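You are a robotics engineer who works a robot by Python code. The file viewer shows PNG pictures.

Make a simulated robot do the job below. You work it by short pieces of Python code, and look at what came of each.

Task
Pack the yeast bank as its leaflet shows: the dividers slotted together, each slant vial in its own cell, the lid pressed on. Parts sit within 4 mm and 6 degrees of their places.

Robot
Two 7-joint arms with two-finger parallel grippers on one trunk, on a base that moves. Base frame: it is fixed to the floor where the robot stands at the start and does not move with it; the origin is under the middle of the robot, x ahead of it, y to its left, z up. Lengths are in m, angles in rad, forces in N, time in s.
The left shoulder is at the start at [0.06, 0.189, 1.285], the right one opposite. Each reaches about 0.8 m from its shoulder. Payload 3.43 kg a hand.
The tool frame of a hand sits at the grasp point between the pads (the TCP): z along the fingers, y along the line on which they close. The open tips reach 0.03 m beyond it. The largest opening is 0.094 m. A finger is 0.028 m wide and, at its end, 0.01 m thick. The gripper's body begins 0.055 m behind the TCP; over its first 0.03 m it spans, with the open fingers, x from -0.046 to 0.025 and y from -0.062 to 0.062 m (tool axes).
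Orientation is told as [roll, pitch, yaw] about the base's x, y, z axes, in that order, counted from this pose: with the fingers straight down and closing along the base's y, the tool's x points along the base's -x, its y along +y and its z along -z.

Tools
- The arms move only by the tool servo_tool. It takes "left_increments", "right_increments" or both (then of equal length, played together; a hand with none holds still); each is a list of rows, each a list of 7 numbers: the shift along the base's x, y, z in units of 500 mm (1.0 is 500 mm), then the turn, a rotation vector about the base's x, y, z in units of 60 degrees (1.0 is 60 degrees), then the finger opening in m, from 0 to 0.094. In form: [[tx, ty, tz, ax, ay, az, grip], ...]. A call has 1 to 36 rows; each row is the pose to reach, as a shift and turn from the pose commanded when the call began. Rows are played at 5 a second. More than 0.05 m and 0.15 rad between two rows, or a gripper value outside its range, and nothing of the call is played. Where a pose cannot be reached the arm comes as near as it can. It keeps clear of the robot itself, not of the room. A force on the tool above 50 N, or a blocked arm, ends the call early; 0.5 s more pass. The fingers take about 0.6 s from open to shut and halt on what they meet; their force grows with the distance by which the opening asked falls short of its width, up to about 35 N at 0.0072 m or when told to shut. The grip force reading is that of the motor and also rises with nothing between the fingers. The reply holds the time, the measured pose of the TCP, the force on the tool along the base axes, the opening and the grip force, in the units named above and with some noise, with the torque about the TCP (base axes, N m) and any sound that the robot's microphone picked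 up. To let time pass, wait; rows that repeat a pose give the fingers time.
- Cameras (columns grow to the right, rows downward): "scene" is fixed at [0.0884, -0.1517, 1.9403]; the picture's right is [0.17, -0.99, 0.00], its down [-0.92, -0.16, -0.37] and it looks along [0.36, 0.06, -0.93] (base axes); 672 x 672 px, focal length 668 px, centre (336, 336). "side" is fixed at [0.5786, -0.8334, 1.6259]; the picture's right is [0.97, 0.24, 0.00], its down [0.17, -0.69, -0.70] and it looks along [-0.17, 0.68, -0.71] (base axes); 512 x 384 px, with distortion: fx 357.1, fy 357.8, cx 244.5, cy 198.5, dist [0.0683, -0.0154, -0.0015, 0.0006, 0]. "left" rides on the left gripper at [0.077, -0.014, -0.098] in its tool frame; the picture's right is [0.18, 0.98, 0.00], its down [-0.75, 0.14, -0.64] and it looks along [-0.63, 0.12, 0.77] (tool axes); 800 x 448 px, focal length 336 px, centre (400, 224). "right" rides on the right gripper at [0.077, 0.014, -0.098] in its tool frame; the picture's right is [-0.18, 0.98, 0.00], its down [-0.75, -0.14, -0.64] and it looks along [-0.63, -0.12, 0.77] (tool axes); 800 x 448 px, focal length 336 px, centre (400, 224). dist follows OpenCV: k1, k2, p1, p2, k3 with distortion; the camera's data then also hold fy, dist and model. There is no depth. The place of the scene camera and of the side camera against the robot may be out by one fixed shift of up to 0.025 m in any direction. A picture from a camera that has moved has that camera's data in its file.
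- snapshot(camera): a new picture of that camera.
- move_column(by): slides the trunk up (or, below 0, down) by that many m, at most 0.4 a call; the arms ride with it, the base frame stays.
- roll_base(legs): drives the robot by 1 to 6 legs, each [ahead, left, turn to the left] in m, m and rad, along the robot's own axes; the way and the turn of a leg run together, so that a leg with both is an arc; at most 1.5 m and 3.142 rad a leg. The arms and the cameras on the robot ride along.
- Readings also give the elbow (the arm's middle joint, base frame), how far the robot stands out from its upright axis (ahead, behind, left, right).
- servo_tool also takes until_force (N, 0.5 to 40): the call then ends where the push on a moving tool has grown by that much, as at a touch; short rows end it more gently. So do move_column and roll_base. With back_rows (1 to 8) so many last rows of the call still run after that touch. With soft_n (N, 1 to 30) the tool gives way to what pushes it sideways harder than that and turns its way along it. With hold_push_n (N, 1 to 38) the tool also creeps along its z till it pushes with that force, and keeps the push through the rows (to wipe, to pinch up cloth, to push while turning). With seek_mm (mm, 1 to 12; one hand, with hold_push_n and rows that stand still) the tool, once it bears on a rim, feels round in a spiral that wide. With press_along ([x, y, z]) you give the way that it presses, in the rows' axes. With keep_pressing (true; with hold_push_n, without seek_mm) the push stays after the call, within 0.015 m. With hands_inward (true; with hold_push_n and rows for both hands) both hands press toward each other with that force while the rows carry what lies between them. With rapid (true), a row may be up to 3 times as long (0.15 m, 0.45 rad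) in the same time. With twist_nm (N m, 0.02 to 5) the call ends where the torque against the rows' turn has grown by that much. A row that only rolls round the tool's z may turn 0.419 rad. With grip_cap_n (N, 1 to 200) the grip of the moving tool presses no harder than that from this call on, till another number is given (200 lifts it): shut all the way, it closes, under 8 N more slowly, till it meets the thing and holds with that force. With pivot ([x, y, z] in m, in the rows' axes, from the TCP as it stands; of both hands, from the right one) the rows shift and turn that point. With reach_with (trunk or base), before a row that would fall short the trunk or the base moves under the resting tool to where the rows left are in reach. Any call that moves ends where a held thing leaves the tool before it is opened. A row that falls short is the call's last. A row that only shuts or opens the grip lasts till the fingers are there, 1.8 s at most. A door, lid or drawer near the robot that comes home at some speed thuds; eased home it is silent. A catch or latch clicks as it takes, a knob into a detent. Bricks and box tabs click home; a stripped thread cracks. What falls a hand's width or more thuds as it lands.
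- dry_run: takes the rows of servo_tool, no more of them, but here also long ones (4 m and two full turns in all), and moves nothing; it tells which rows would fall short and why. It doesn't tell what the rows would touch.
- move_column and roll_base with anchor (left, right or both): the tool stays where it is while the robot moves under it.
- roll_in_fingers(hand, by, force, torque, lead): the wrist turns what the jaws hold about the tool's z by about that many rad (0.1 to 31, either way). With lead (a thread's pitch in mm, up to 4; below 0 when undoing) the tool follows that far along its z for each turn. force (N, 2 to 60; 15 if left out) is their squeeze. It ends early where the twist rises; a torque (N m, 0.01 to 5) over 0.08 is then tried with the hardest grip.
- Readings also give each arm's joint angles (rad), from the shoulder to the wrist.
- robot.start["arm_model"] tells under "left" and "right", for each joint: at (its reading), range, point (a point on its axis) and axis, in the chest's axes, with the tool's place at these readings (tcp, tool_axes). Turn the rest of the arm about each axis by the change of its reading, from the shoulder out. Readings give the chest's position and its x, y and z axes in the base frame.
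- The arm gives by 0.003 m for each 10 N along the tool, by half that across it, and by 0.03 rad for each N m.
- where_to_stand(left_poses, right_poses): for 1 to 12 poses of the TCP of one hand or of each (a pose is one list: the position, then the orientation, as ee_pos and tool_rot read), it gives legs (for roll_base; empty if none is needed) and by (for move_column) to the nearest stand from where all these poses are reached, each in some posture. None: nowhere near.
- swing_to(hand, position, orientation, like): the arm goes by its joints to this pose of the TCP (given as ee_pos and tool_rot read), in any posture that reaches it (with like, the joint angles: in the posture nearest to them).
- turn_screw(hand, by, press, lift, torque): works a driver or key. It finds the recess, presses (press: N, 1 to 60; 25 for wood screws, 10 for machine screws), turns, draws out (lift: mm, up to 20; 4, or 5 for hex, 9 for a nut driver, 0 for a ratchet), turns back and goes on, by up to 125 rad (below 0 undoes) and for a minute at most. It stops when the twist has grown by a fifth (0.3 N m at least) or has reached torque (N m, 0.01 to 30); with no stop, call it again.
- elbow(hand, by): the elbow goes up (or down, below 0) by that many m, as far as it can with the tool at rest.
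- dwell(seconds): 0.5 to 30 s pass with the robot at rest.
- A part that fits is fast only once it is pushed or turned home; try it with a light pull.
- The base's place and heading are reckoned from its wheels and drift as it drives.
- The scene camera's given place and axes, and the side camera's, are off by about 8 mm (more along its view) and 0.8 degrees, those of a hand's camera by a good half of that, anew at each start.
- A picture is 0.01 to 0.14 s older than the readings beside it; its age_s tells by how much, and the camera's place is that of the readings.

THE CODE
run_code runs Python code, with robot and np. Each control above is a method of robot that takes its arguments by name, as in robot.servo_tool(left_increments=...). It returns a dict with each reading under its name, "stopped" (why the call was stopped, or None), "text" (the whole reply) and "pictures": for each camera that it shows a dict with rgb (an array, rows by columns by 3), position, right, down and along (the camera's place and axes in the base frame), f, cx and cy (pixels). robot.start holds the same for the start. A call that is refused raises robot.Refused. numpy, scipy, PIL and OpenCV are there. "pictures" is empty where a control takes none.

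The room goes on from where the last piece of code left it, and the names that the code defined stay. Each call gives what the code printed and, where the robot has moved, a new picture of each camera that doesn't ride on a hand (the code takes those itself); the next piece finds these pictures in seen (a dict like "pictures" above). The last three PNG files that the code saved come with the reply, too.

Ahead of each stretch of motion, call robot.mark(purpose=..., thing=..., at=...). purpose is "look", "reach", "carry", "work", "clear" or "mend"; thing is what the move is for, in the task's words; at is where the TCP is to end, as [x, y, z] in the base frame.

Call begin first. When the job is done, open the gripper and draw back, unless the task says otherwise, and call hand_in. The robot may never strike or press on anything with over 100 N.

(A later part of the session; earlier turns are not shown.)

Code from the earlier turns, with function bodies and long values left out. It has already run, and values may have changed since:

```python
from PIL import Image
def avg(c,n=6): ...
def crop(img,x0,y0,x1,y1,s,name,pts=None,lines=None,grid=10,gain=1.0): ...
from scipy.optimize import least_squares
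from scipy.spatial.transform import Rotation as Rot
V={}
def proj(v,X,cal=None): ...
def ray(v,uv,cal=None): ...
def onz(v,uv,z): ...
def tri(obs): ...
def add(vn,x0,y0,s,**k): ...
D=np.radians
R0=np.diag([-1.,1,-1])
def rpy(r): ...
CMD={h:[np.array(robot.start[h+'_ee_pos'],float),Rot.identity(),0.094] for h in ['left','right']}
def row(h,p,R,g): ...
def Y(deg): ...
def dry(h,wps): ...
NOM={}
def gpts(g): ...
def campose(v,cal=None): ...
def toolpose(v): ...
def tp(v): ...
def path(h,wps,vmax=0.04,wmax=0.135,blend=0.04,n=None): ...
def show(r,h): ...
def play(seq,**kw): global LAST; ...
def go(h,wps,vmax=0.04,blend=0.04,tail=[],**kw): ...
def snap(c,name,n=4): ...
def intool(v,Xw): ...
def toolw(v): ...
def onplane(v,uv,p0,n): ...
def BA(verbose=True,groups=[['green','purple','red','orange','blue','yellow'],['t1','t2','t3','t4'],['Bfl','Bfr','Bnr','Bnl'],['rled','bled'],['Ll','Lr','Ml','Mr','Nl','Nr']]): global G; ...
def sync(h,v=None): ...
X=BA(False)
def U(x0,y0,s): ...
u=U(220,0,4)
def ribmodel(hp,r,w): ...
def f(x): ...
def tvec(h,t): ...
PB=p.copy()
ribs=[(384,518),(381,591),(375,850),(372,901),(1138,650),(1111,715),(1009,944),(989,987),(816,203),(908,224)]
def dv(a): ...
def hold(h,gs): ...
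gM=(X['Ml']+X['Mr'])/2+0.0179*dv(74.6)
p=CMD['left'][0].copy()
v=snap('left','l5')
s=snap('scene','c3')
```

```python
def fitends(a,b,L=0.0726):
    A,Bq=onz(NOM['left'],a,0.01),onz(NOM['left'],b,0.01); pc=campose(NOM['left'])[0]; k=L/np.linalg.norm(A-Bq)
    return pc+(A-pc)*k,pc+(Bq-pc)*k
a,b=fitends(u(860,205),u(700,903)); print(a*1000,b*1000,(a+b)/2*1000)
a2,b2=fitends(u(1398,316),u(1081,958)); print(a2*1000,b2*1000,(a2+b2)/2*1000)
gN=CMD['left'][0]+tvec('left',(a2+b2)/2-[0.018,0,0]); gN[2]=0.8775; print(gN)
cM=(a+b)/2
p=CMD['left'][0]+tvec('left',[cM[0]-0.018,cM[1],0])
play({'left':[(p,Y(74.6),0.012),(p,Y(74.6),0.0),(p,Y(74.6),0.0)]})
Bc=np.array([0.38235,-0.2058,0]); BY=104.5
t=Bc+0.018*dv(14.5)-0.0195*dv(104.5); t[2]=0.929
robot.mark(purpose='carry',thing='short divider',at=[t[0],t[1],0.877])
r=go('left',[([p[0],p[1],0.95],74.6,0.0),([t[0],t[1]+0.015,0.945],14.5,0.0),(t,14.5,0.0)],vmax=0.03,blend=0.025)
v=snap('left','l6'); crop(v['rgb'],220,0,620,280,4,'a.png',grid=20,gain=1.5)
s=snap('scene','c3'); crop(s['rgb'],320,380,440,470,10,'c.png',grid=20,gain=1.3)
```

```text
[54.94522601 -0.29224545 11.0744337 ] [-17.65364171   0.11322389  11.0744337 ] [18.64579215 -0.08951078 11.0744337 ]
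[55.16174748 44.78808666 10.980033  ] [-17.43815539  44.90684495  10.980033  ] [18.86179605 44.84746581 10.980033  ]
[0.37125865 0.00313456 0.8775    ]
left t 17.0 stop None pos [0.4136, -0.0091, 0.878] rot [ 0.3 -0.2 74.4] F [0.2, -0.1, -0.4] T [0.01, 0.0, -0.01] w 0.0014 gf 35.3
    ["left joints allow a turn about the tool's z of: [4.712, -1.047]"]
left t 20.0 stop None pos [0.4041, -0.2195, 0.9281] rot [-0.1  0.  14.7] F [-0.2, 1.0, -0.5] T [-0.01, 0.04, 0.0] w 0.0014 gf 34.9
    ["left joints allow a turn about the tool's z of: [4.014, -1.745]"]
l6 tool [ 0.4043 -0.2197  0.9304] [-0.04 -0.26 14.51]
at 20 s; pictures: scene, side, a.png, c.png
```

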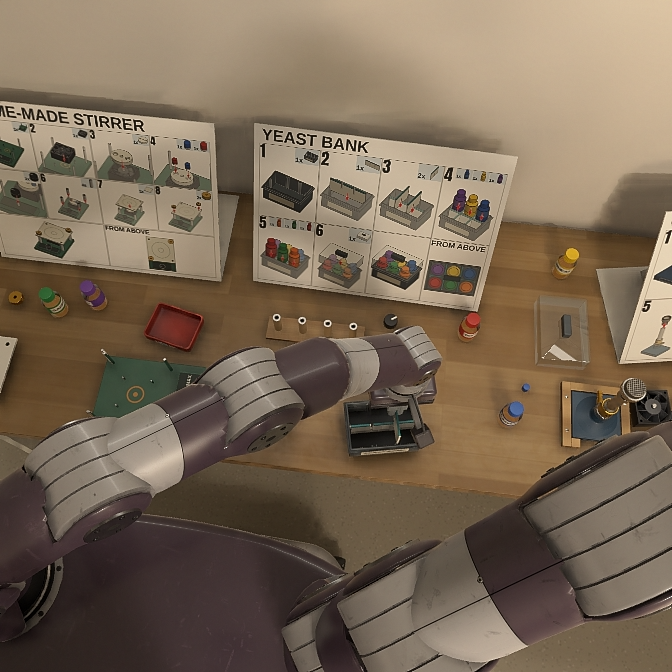

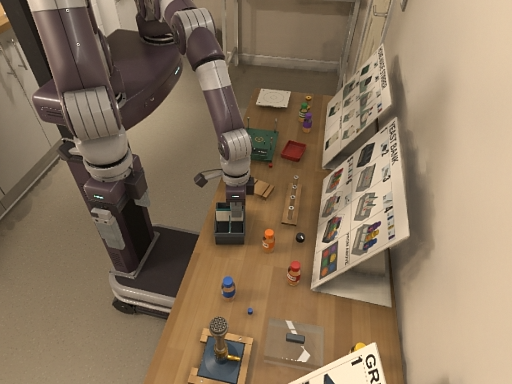

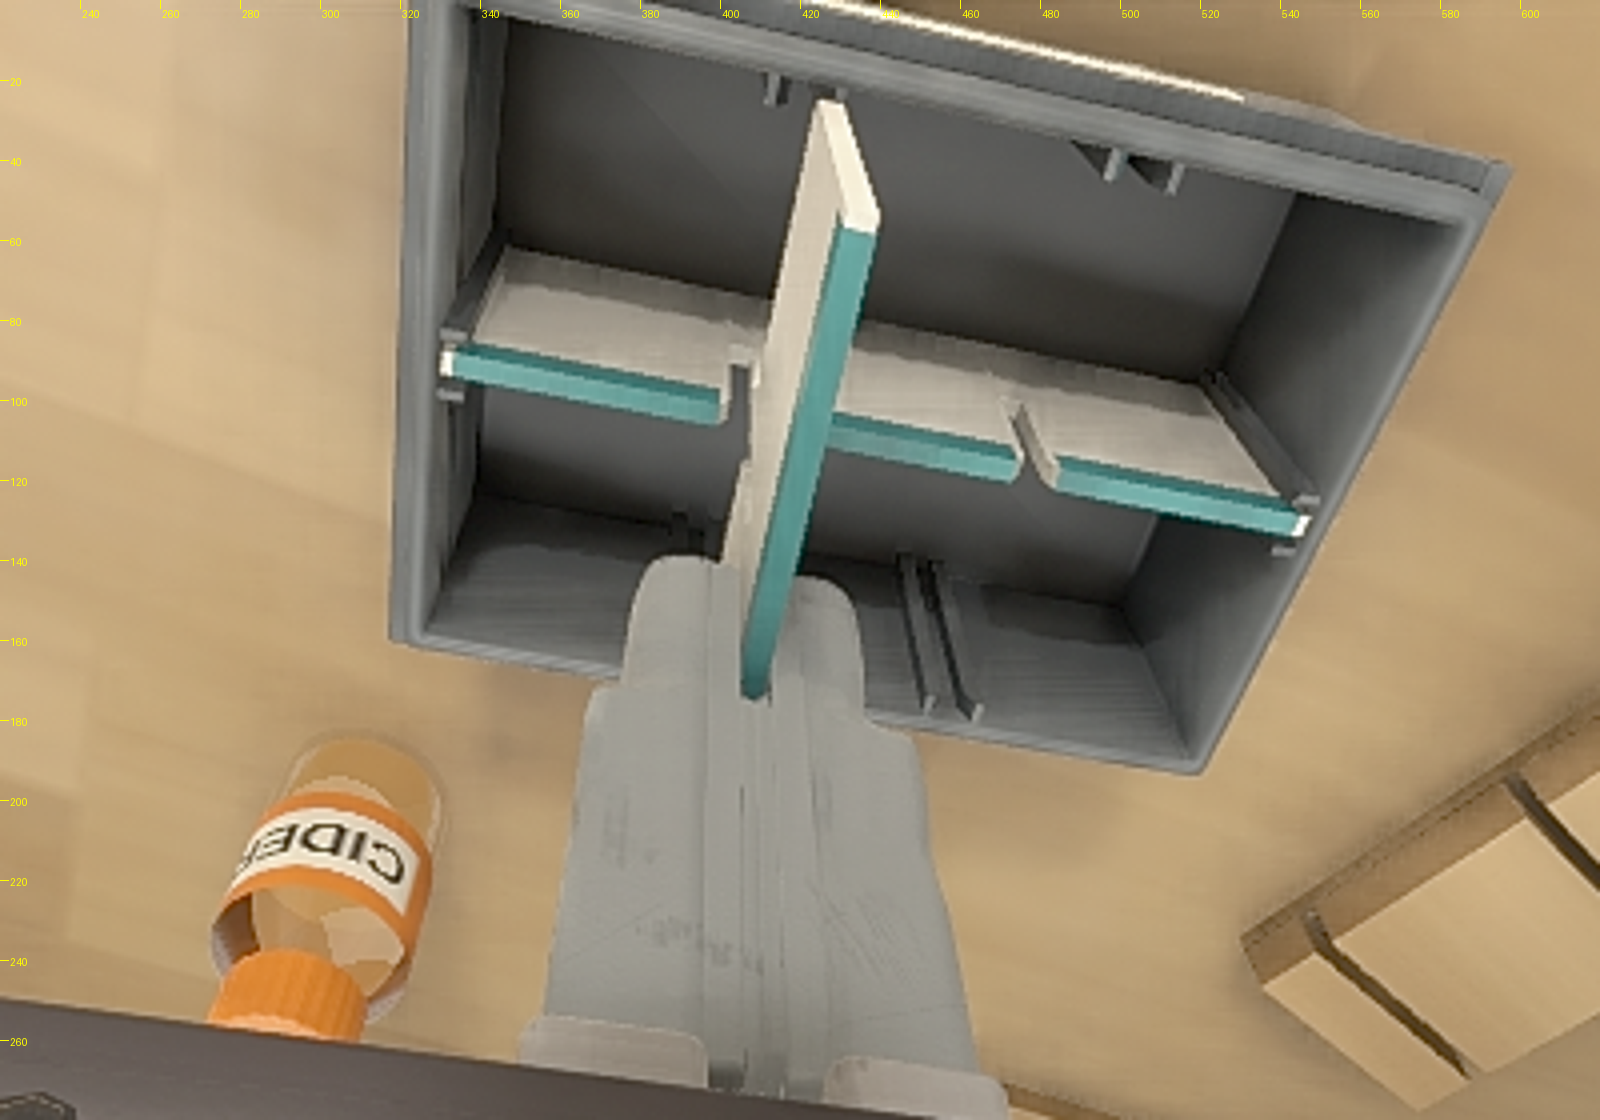

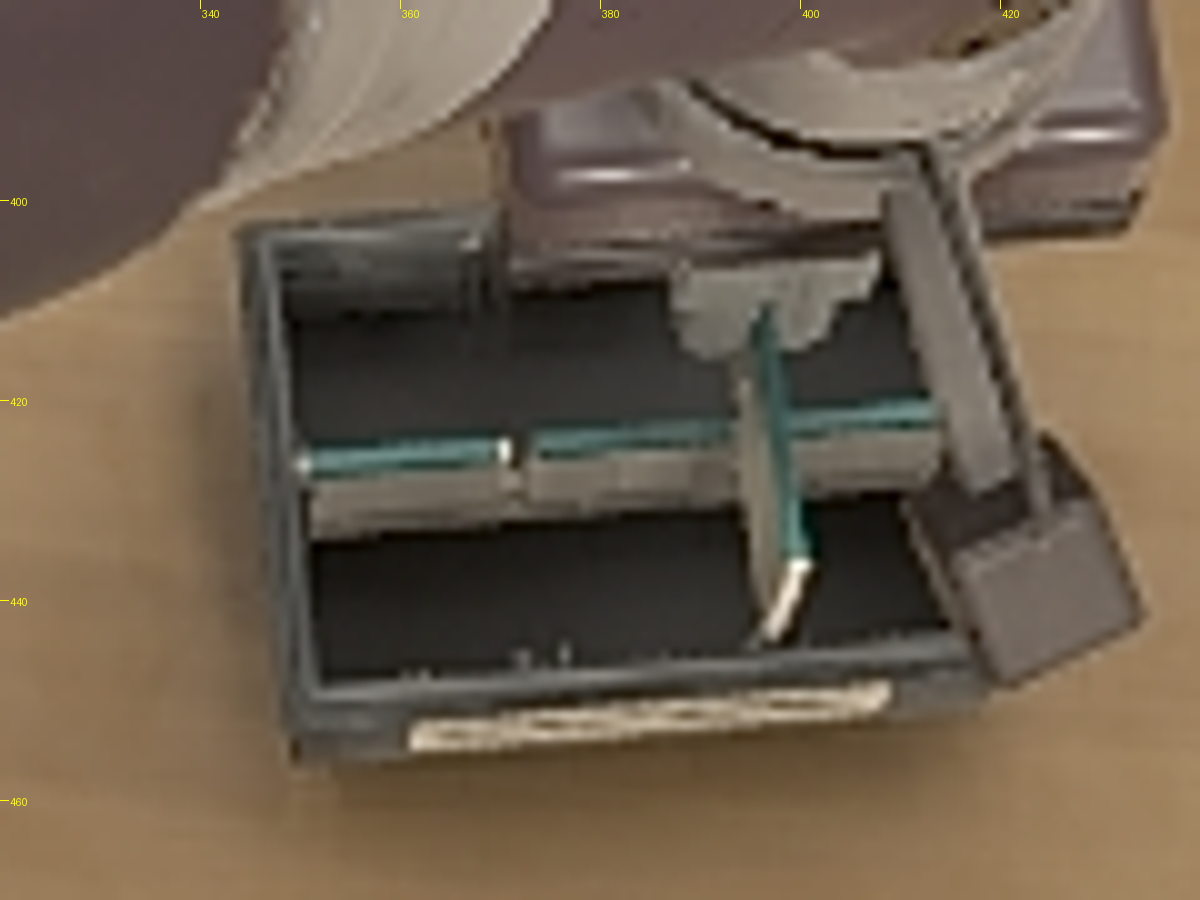

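```python
hp,rr,ww=0.0193,0.00365,0.0358
def fitbox(obs,h='left',x0=[0.018,0,0.06]):
    M=np.array([list(m)+[0] for m,_ in obs]); uv=np.array([q for _,q in obs])
    def f(x): return np.r_[(proj(NOM[h],Rot.from_rotvec(x[3:6]).apply(M)+x[:3])-uv).ravel(),x[3:5]/0.02]
    s=least_squares(f,list(x0)+[0,0,0]); print('box in tool',np.round(s.x[:3]*1000,2),np.round(np.degrees(s.x[3:6]),2),np.round(s.fun,1)); return s.x
bx=fitbox([((ww,-hp-rr),u(773,89)),((ww,hp-rr),u(1114,164)),((ww,hp+rr),u(1176,178)),((rr,-hp-ww),u(454,334)),((-rr,-hp-ww),u(451,396)),((rr,hp+ww),u(1307,498)),((-rr,hp+ww),u(1284,551)),((-ww,hp-rr),u(928,704)),((-ww,hp+rr),u(977,713))])
for q in [(447,362),(719,415),(1014,473),(1057,483),(1302,524)]: print(np.round(onz(NOM['left'],u(*q),bx[2]-0.0005)*1000,1))
print('held',np.round(onz(NOM['left'],u(861,221),0.0111)*1000,1),np.round(onz(NOM['left'],u(830,101),0.0555)*1000,1))
```

```text
box in tool [17.48 17.45 63.18] [0.26 0.18 0.06] [ 0.1  0.1 -0.1  0.  -0.2 -0.   0.   0.1 -0.1 -0.4  0.4  0.2 -0.3 -0.2
  0.2  0.2 -0.  -0.   0.2  0.2]
[ 17.9 -38.3  62.7]
[17.7 -4.7 62.7]
[17.5 33.7 62.7]
[17.2 39.5 62.7]
[18.  72.9 62.7]
held [53.8  0.1 11.1] [54.5  0.1 55.5]
at 20 s; pictures: none, as the robot has not moved
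```

```python
p=CMD['left'][0]+tvec('left',[0.0,-0.0015,0])
r=go('left',[(p+[0,0,-0.003],14.5,0.0),(p+[0,0,-0.057],14.5,0.0)],vmax=0.005,blend=0.002,until_force=6)
v=snap('left','l7'); crop(v['rgb'],260,0,660,280,4,'a.png',grid=20,gain=1.5)
PS1=p.copy(); print(p)
```

```text
left t 23.2 stop stopped in row 14 (left hand): the force on the tool changed by as much as was asked; the commanded pose now lies on the row's line, as far along as the tool got pos [0.4047, -0.2218, 0.8772] rot [-0.1  0.  14.7] F [-0.7, -0.2, 1.0] T [0.04, 0.02, -0.02] w 0.0014 gf 35.0
    ["left joints allow a turn about the tool's z of: [4.014, -1.745]", "stopped in row 14 (left hand): the force on the tool changed by as much as was asked; the commanded pose now lies on the row's line, as far along as the tool got"]
l7 tool [ 0.4043 -0.2224  0.8772] [-0.08 -0.19 14.63]
[ 0.40503464 -0.22162426  0.929     ]
at 23 s; pictures: scene, side, a.png
```

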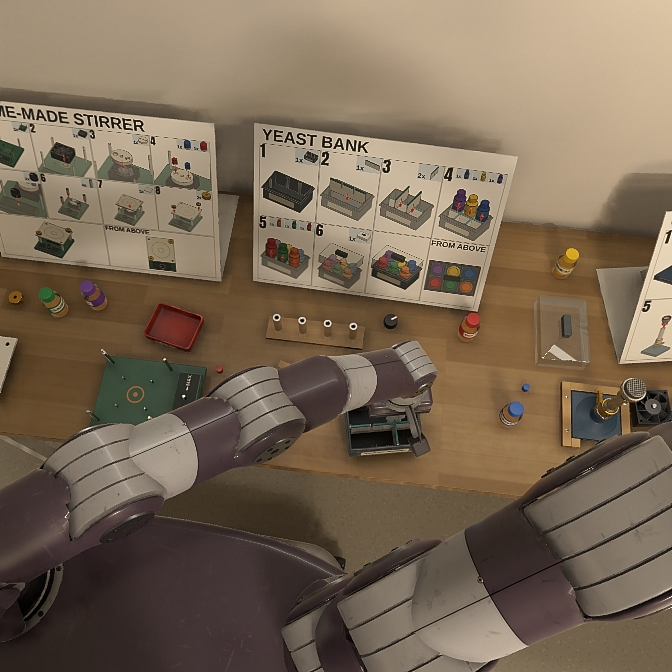

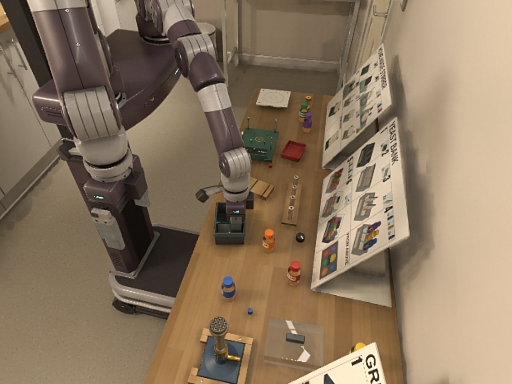

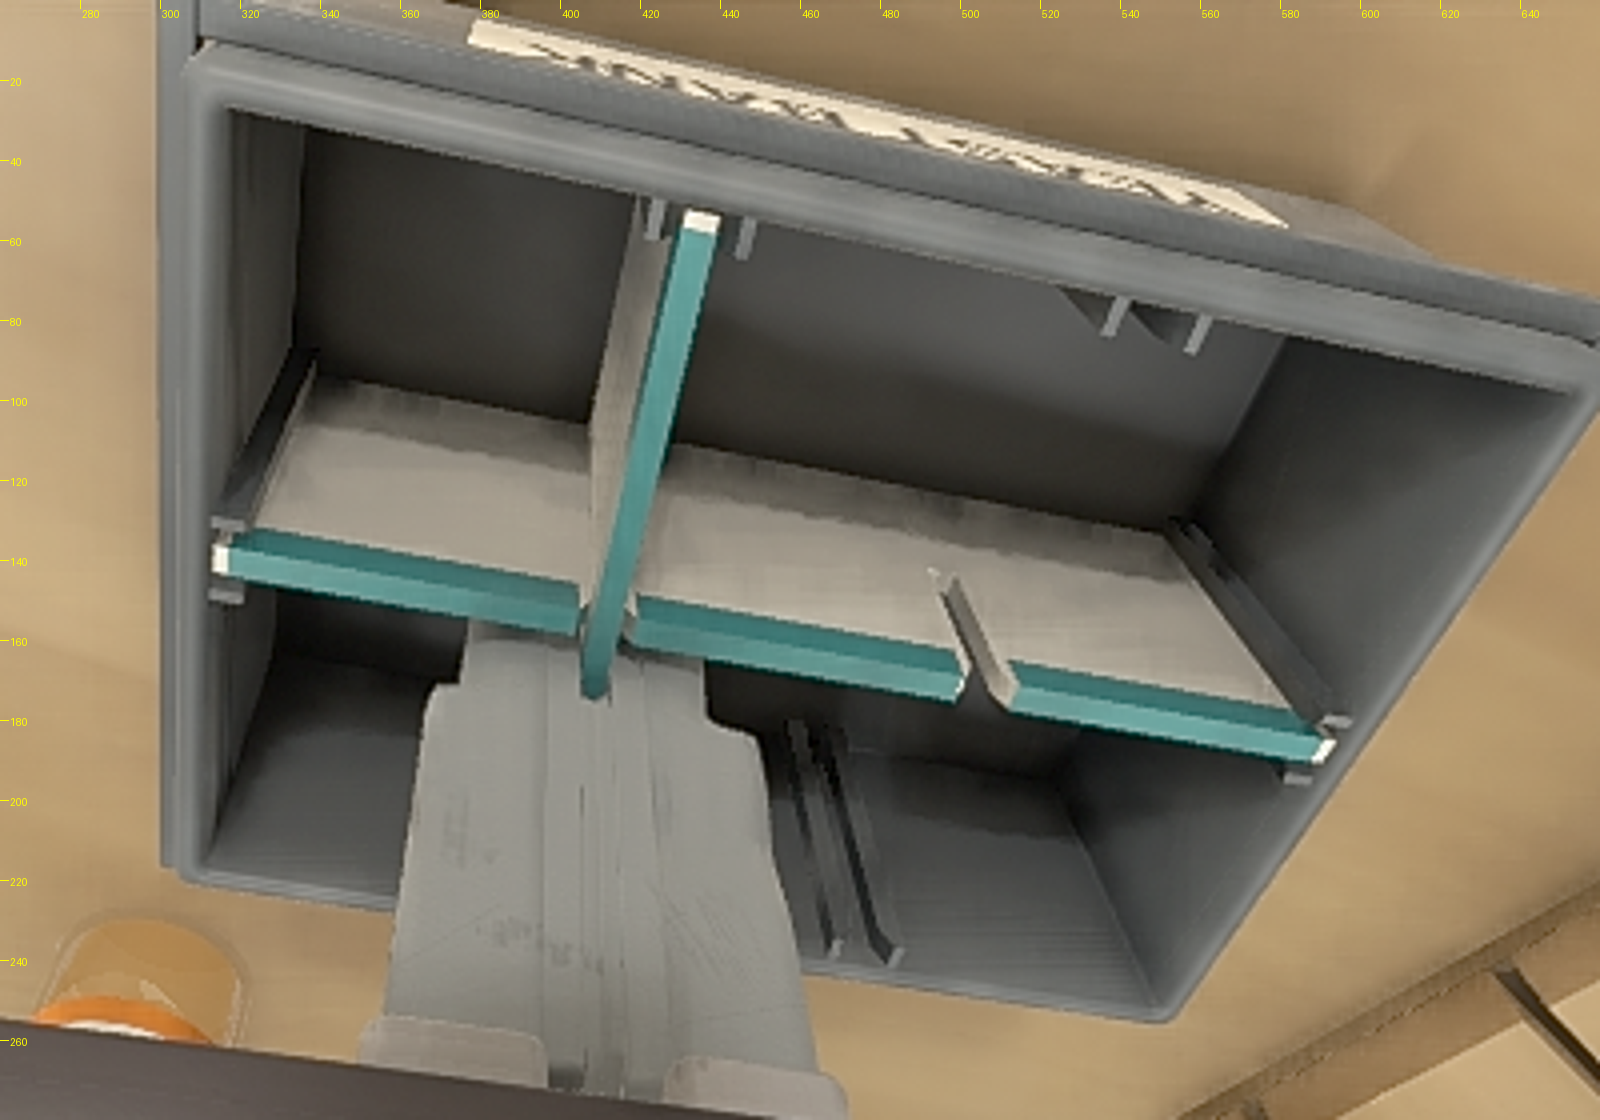

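```python
CMD['left'][0]=np.array([PS1[0],PS1[1],0.8774])
def release(h,g,yaw,thing,dzs=(0.008,0.02,0.034)):
    p=CMD[h][0].copy()
    robot.mark(purpose='clear',thing=thing,at=[p[0],p[1],p[2]+dzs[-1]])
    s=hold(h,[g,g])+[(p+[0,0,dz],Y(yaw),g) for dz in dzs]
    return play({h:s})
release('left',0.018,14.5,'short divider'); p=CMD['left'][0].copy()
robot.mark(purpose='reach',thing='second short divider',at=list(gN))
r=go('left',[([p[0],p[1],0.935],14.5,0.018),([gN[0],gN[1],0.935],74.6,0.018),(gN,74.6,0.018)],vmax=0.03,blend=0.025,tail=[0.018,0.0,0.0])
assert r['stopped'] is None and r['left_gripper_width']>0.0008
t=PS1+0.0386*dv(104.5)
robot.mark(purpose='carry',thing='second short divider',at=[t[0],t[1],0.877])
r=go('left',[([gN[0],gN[1],0.95],74.6,0.0),([t[0],t[1]+0.015,0.945],14.5,0.0),(t,14.5,0.0)],vmax=0.03,blend=0.025)
v=snap('left','l8'); crop(v['rgb'],220,0,620,280,4,'a.png',grid=20,gain=1.5)
```

```text
left t 24.9 stop None pos [0.4042, -0.2219, 0.9124] rot [-0.2  0.  14.7] F [0.7, 0.4, -0.2] T [-0.01, -0.01, -0.01] w 0.0185 gf 0.0
    ["left joints allow a turn about the tool's z of: [4.014, -1.745]"]
left t 28.4 stop None pos [0.3695, 0.004, 0.8778] rot [ 0.2 -0.1 74.6] F [0.6, -1.6, 0.3] T [-0.02, -0.01, 0.02] w 0.0011 gf 34.8
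    ["left joints allow a turn about the tool's z of: [4.887, -1.047]"]
left t 31.4 stop None pos [0.3941, -0.1835, 0.9297] rot [ 0.1  0.2 14.7] F [-0.1, 0.0, 0.0] T [0.0, 0.0, 0.01] w 0.0011 gf 34.7
    ["left joints allow a turn about the tool's z of: [4.014, -1.92]"]
l8 tool [ 0.3935 -0.1842  0.9295] [ 0.16  0.24 14.62]
at 31 s; pictures: scene, side, a.png
```

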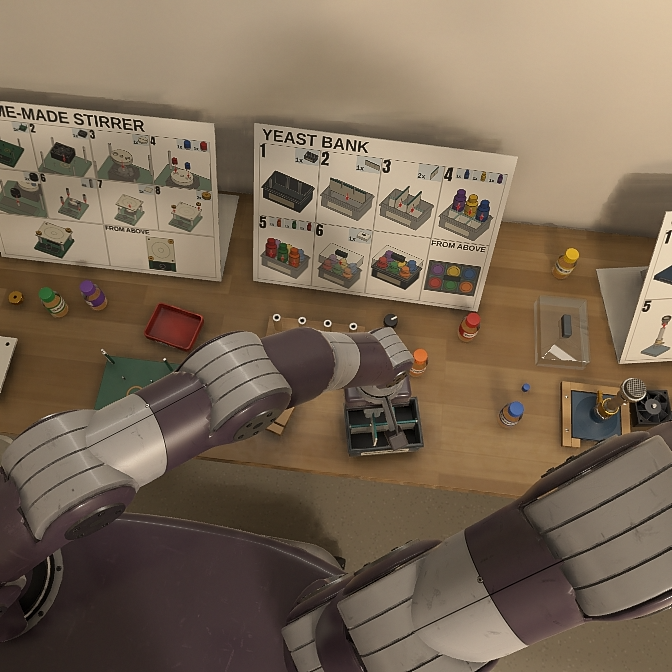

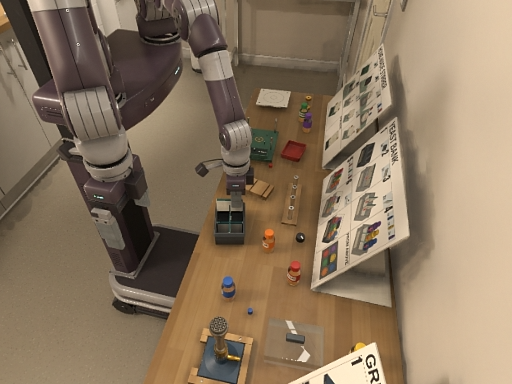

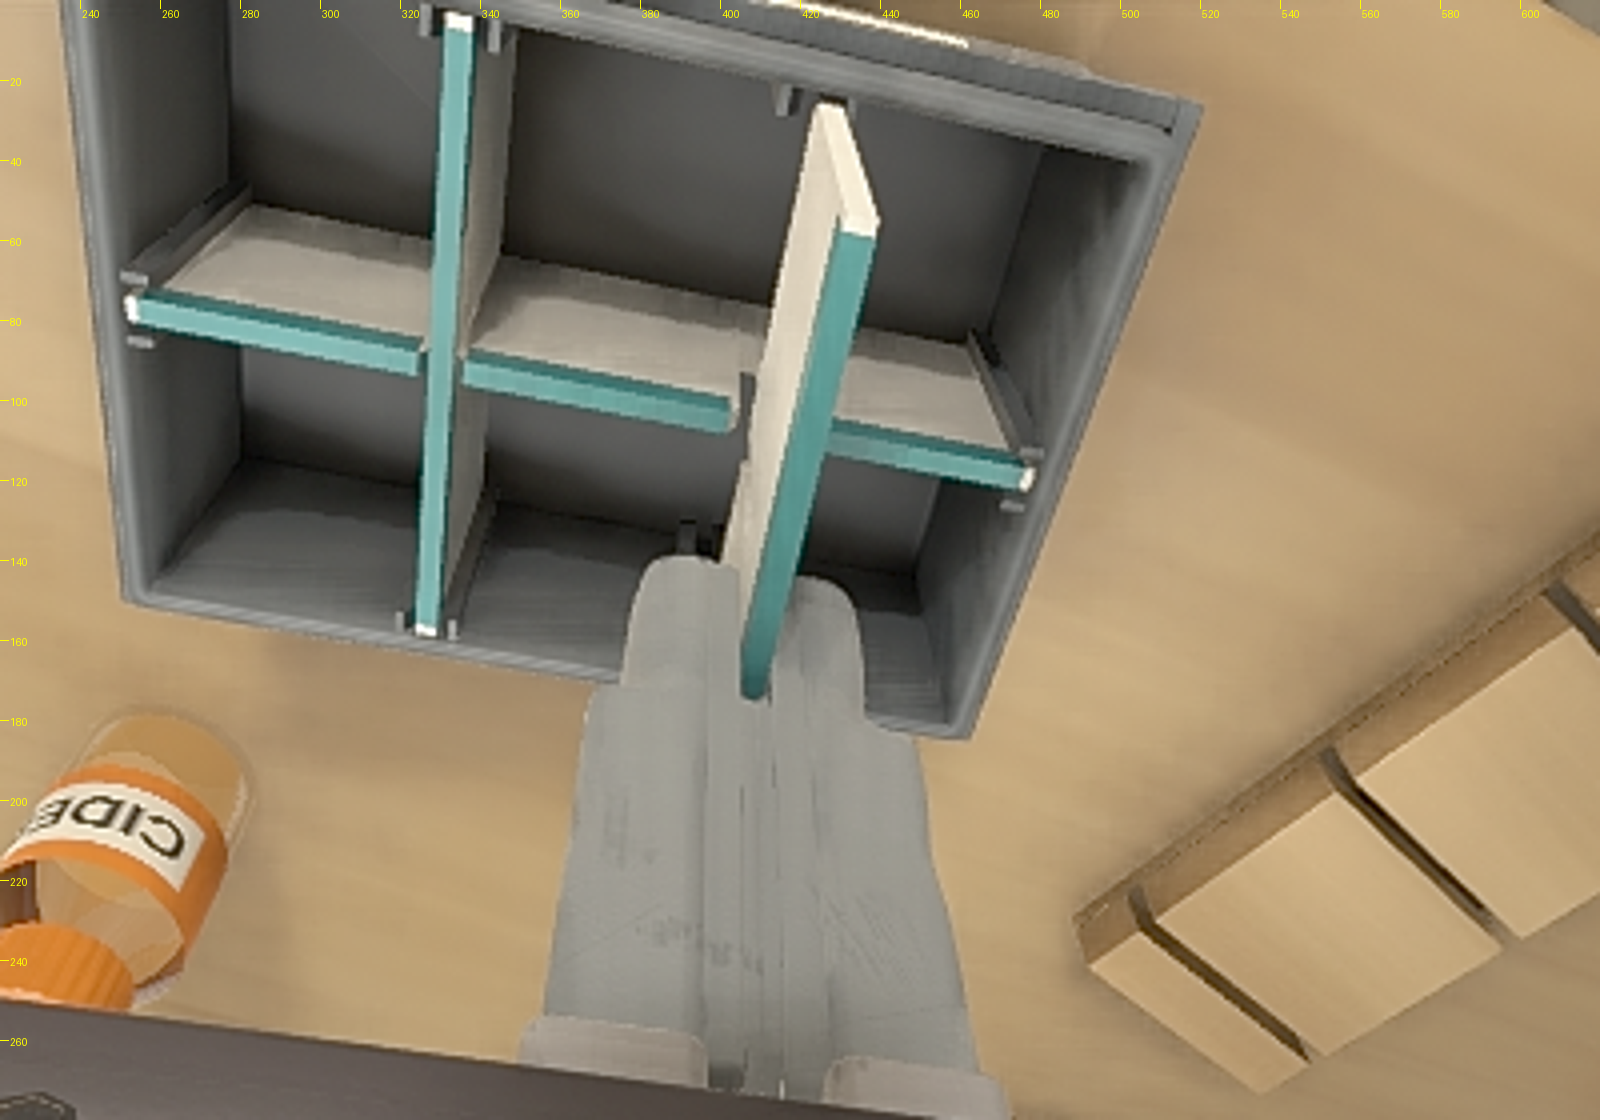

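```python
bx=fitbox([((ww,-hp-rr),u(426,20)),((ww,-hp+rr),u(494,37)),((ww,hp-rr),u(785,100)),((rr,-hp-ww),u(134,277)),((-rr,-hp-ww),u(140,342)),((rr,hp+ww),u(1031,453)),((-rr,hp+ww),u(1012,506)),((-ww,-hp-rr),u(400,621)),((-ww,-hp+rr),u(452,630))],x0=[0.018,-0.02,0.06])
hd=onz(NOM['left'],u(861,225),0.0111); print('held',hd*1000)
d=np.array([bx[0]-(hd[0]-0.0363),bx[1]+hp,0]); print(d*1000)
assert np.linalg.norm(d)<0.003
p=CMD['left'][0]+tvec('left',d*0.8)
r=go('left',[(p+[0,0,-0.003],14.5,0.0),(p+[0,0,-0.057],14.5,0.0)],vmax=0.005,blend=0.002,until_force=6)
v=snap('left','l9'); crop(v['rgb'],180,0,580,280,4,'a.png',grid=20,gain=1.5)
PS2=p.copy(); print(p)
```

```text
box in tool [ 16.63 -19.81  63.48] [ 0.2  -0.06  0.21] [-0.2  0.1  0.2 -0.2 -0.2  0.2  0.1  0.2 -0.  -0.2  0.1 -0.1  0.1  0.1
 -0.2 -0.   0.  -0.1  0.2 -0.1]
held [53.56723367  0.14894563 11.1       ]
[-0.63810588 -0.51041754  0.        ]
left t 34.7 stop stopped in row 14 (left hand): the force on the tool changed by as much as was asked; the commanded pose now lies on the row's line, as far along as the tool got pos [0.3952, -0.1843, 0.8785] rot [ 0.1  0.2 14.7] F [0.1, 0.3, 0.1] T [0.03, -0.02, 0.0] w 0.0011 gf 35.2
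    ["left joints allow a turn about the tool's z of: [4.014, -1.92]", "stopped in row 14 (left hand): the force on the tool changed by as much as was asked; the commanded pose now lies on the row's line, as far along as the tool got"]
l9 tool [ 0.3952 -0.1843  0.8786] [ 0.1   0.15 14.74]
[ 0.39596643 -0.18452127  0.929     ]
at 35 s; pictures: scene, side, a.png
```

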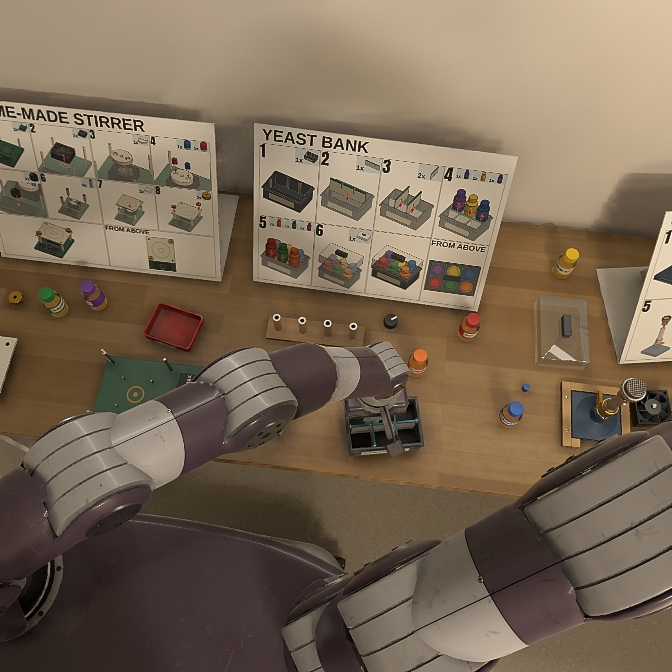

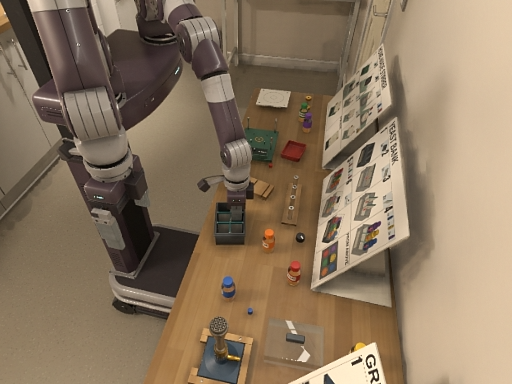

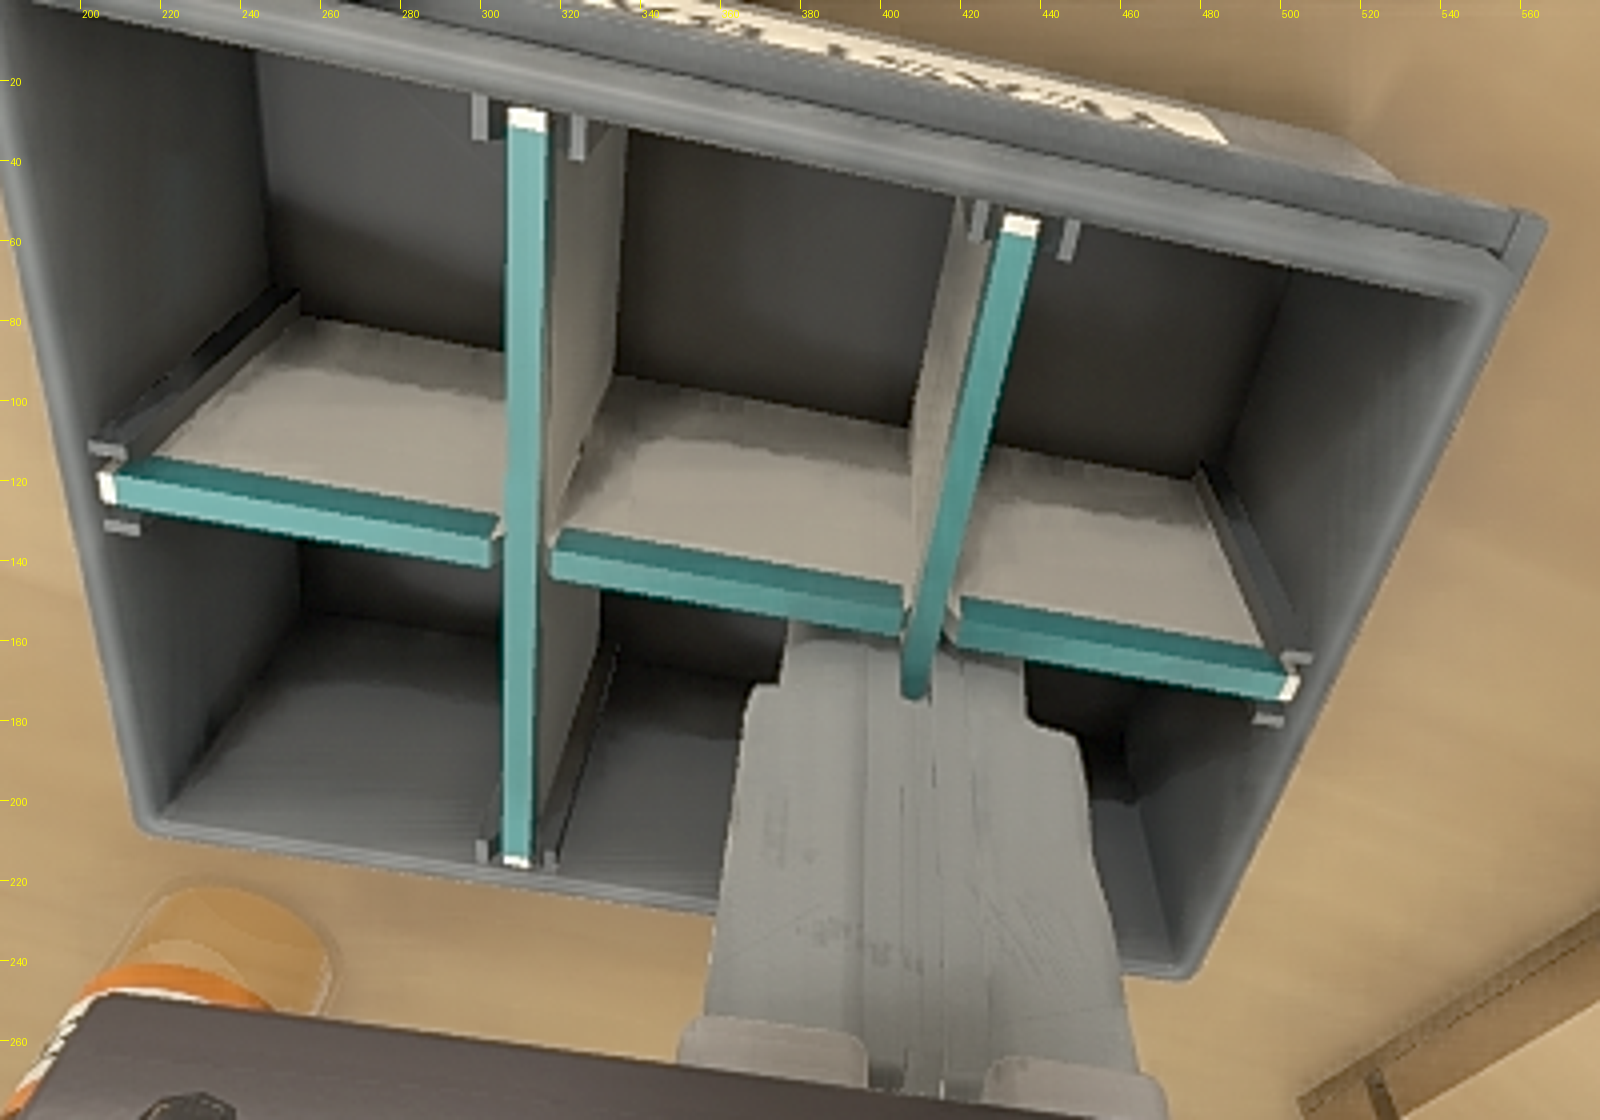

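```python
CMD['left'][0]=np.array([PS2[0],PS2[1],0.878])
ZT=0.8195
for n in ['purple','green','blue','yellow','red','orange']: print(n,np.round(X[n],4))
def circ(c,r,z): t=np.linspace(0,2*np.pi,50); return np.stack([c[0]+r*np.cos(t),c[1]+r*np.sin(t),0*t+z],1)
def vial(v,c,z0=ZT): return [proj(v,circ(c,r,z0+z)) for r,z in [(0.016,0),(0.016,0.047),(0.012,0.056),(0.012,0.07)]]
v=V['left0']; crop(v['rgb'],520,130,670,220,10,'a.png',lines=vial(v,X['green'])+vial(v,X['purple']))
crop(V['scene0']['rgb'],500,160,672,440,5,'b.png',grid=20)
print('neighbor leaflet bottom',onz(V['scene0'],(619,364),ZT),onz(V['scene0'],(597,269),ZT),'top',onz(V['side0'],(375,342),1.079),onz(V['scene0'],(667,212),1.079))
print('burner',tri([('scene0',(633,389)),('side0',(218.7,325)),('right0',(355,277))]))
print('wall',onz(V['scene0'],(560,226),ZT),onz(V['side0'],(400,340),ZT))
Rr=[[0.7415,-0.495,0.906,0,0,0],[0.7415,-0.495,1.0,0,0,0],[0.61,-0.49,0.89,0,0,0],[0.383,-0.204,0.92,0,0,D(-75)],[0.374,-0.247,0.905,0,0,D(-75)],[0.374,-0.247,1.0,0,0,D(-75)]]
print(robot.where_to_stand(right_poses=Rr)['text'])
print(robot.where_to_stand(right_poses=Rr[:3])['text'])
print(robot.where_to_stand(right_poses=Rr,left_poses=[[0.364,-0.209,0.905,0,0,D(14)],[0.364,-0.209,1.0,0,0,D(14)]])['text'])
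```

```text
purple [0.5329 0.3406 0.8897]
green [0.5081 0.4066 0.8897]
blue [ 0.4374 -0.4164  0.8897]
yellow [ 0.7405 -0.4965  0.8899]
red [ 0.5847 -0.3331  0.8897]
orange [ 0.5033 -0.2506  0.8898]
neighbor leaflet bottom [ 0.57269892 -0.60874339  0.8195    ] [ 0.75901838 -0.56592561  0.8195    ] top [ 0.72131858 -0.57433816  1.079     ] [ 0.72194699 -0.57625776  1.079     ]
burner [ 0.46692493 -0.5664264   0.98570309]
wall [ 0.84186569 -0.49271163  0.8195    ] [ 0.83829106 -0.42424418  0.8195    ]
legs: [[0.15, -0.6, 0.0], [0.0, 0.0, 1.047]]
by: -0.1
legs: [[0.3, -0.075, 0.0]]
by: 0.0
legs: [[0.15, -0.6, 0.0], [0.0, 0.0, 1.047]]
by: -0.1
at 35 s; pictures: scene, side, a.png, b.png
```

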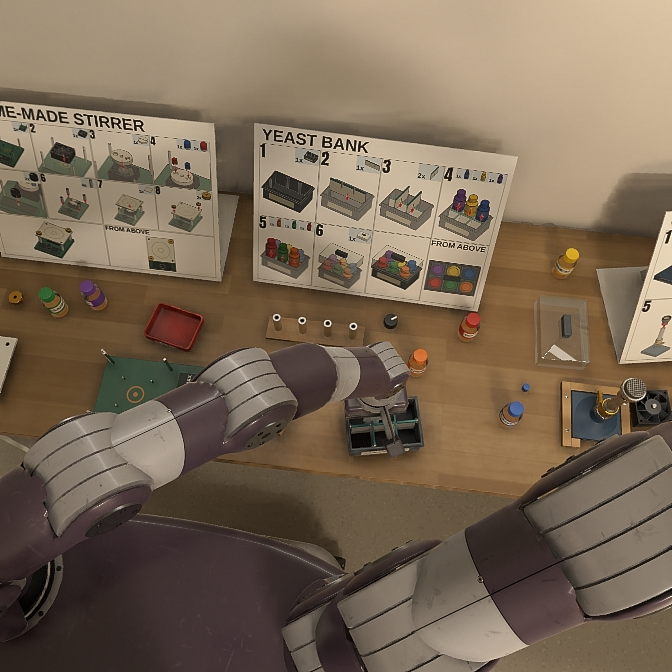

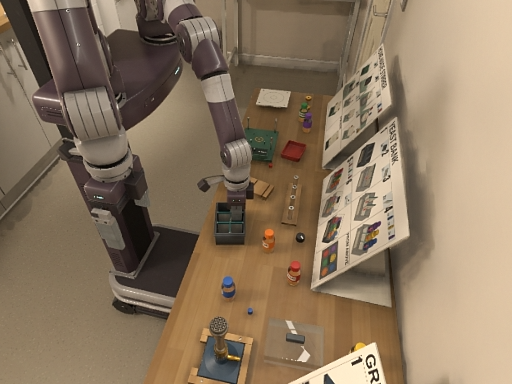

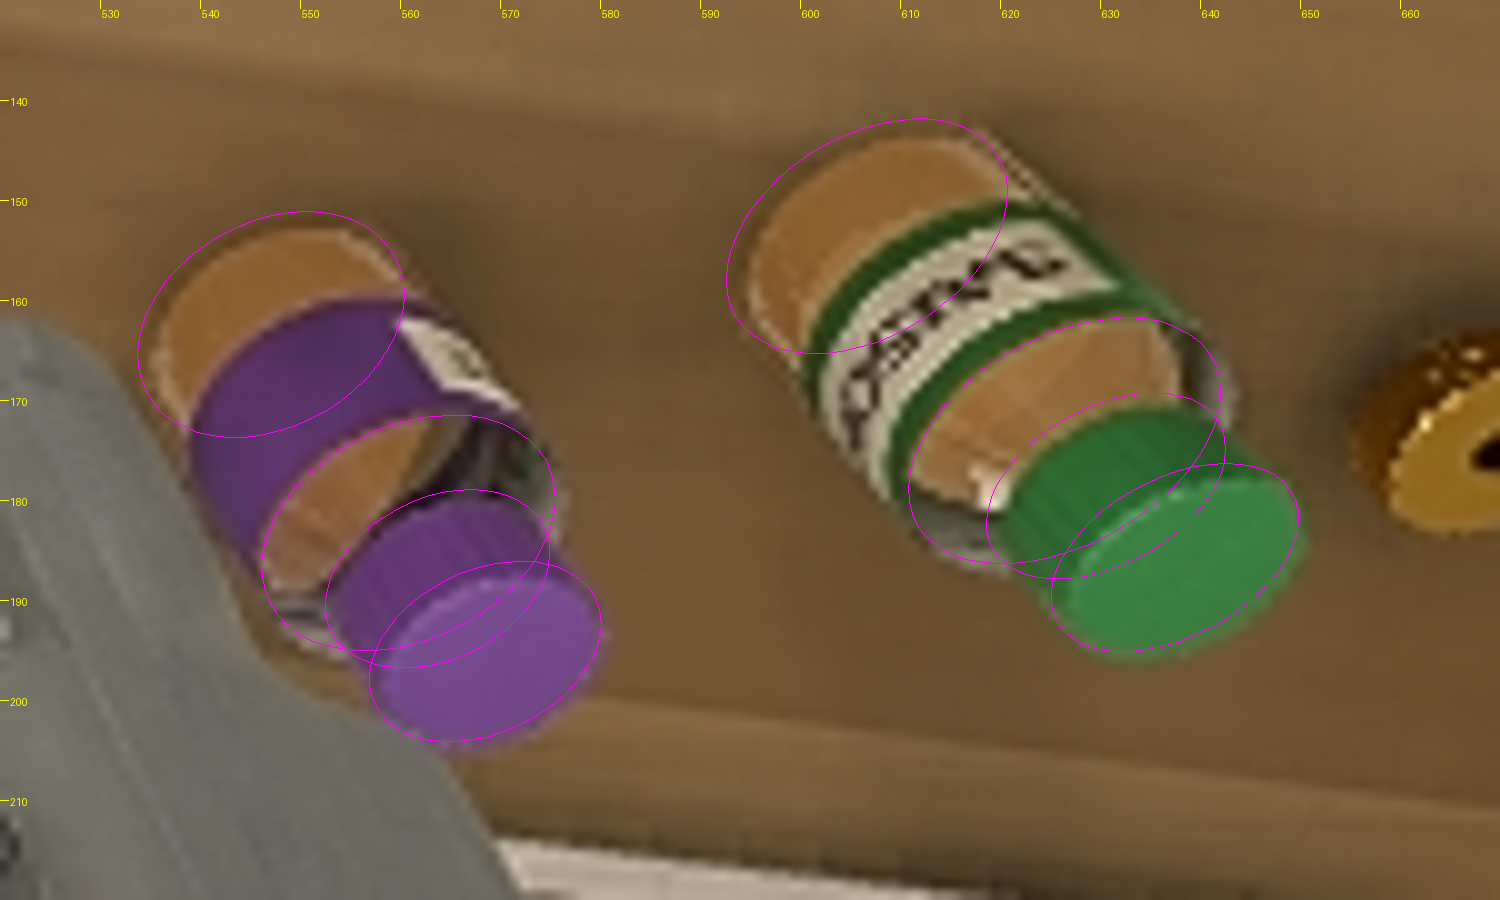

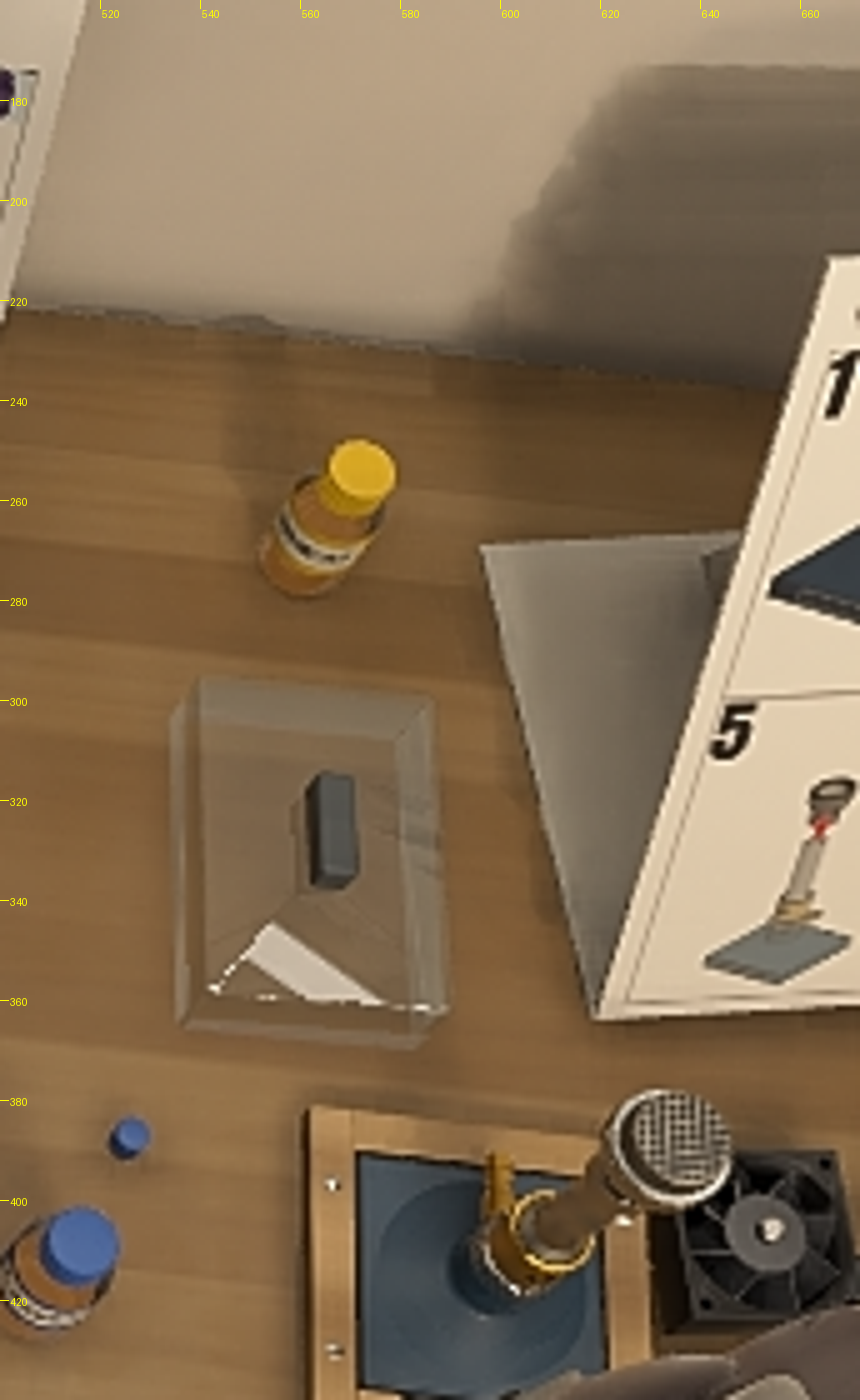

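```python
im=Image.fromarray(V['l1']['rgb'][140:320,10:190]).resize((1260,1260),Image.BICUBIC).rotate(-110); im.save('a.png')
crop(V['right0']['rgb'],0,0,400,220,4,'b.png',grid=20)
crop(V['side0']['rgb'],0,140,260,384,5,'c.png',grid=20)
for q in [(210,75),(60,155),(130,0),(213,115)]: print(q,onz(V['right0'],q,0.0),onz(V['right0'],q,0.3))
for q in [(95,480),(0,437)]: print(q,onz(V['scene0'],q,0.0))
for q in [(112,290),(168,312),(197,233),(155,226)]: print(q,onz(V['side0'],q,0.15))
```

```text
(210, 75) [ 4.11266821e-01 -1.18402733e+00  2.22044605e-16] [ 0.35869886 -1.00985478  0.3       ]
(60, 155) [ 0.58085843 -1.95799683  0.        ] [ 0.48732109 -1.59685131  0.3       ]
(130, 0) [ 0.16335491 -1.30765783  0.        ] [ 0.17067668 -1.10361904  0.3       ]
(213, 115) [ 0.54488285 -1.25085344  0.        ] [ 0.46003637 -1.06053726  0.3       ]
(95, 480) [ 3.09894398e-01  5.56794734e-01 -2.22044605e-16]
(0, 437) [0.38492139 0.86863617 0.        ]
(112, 290) [-0.21666947 -0.15594848  0.15      ]
(168, 312) [ 0.07427527 -0.19552873  0.15      ]
(197, 233) [0.04684215 0.25512096 0.15      ]
(155, 226) [-0.18777293  0.24602672  0.15      ]
at 35 s; pictures: a.png, b.png, c.png
```

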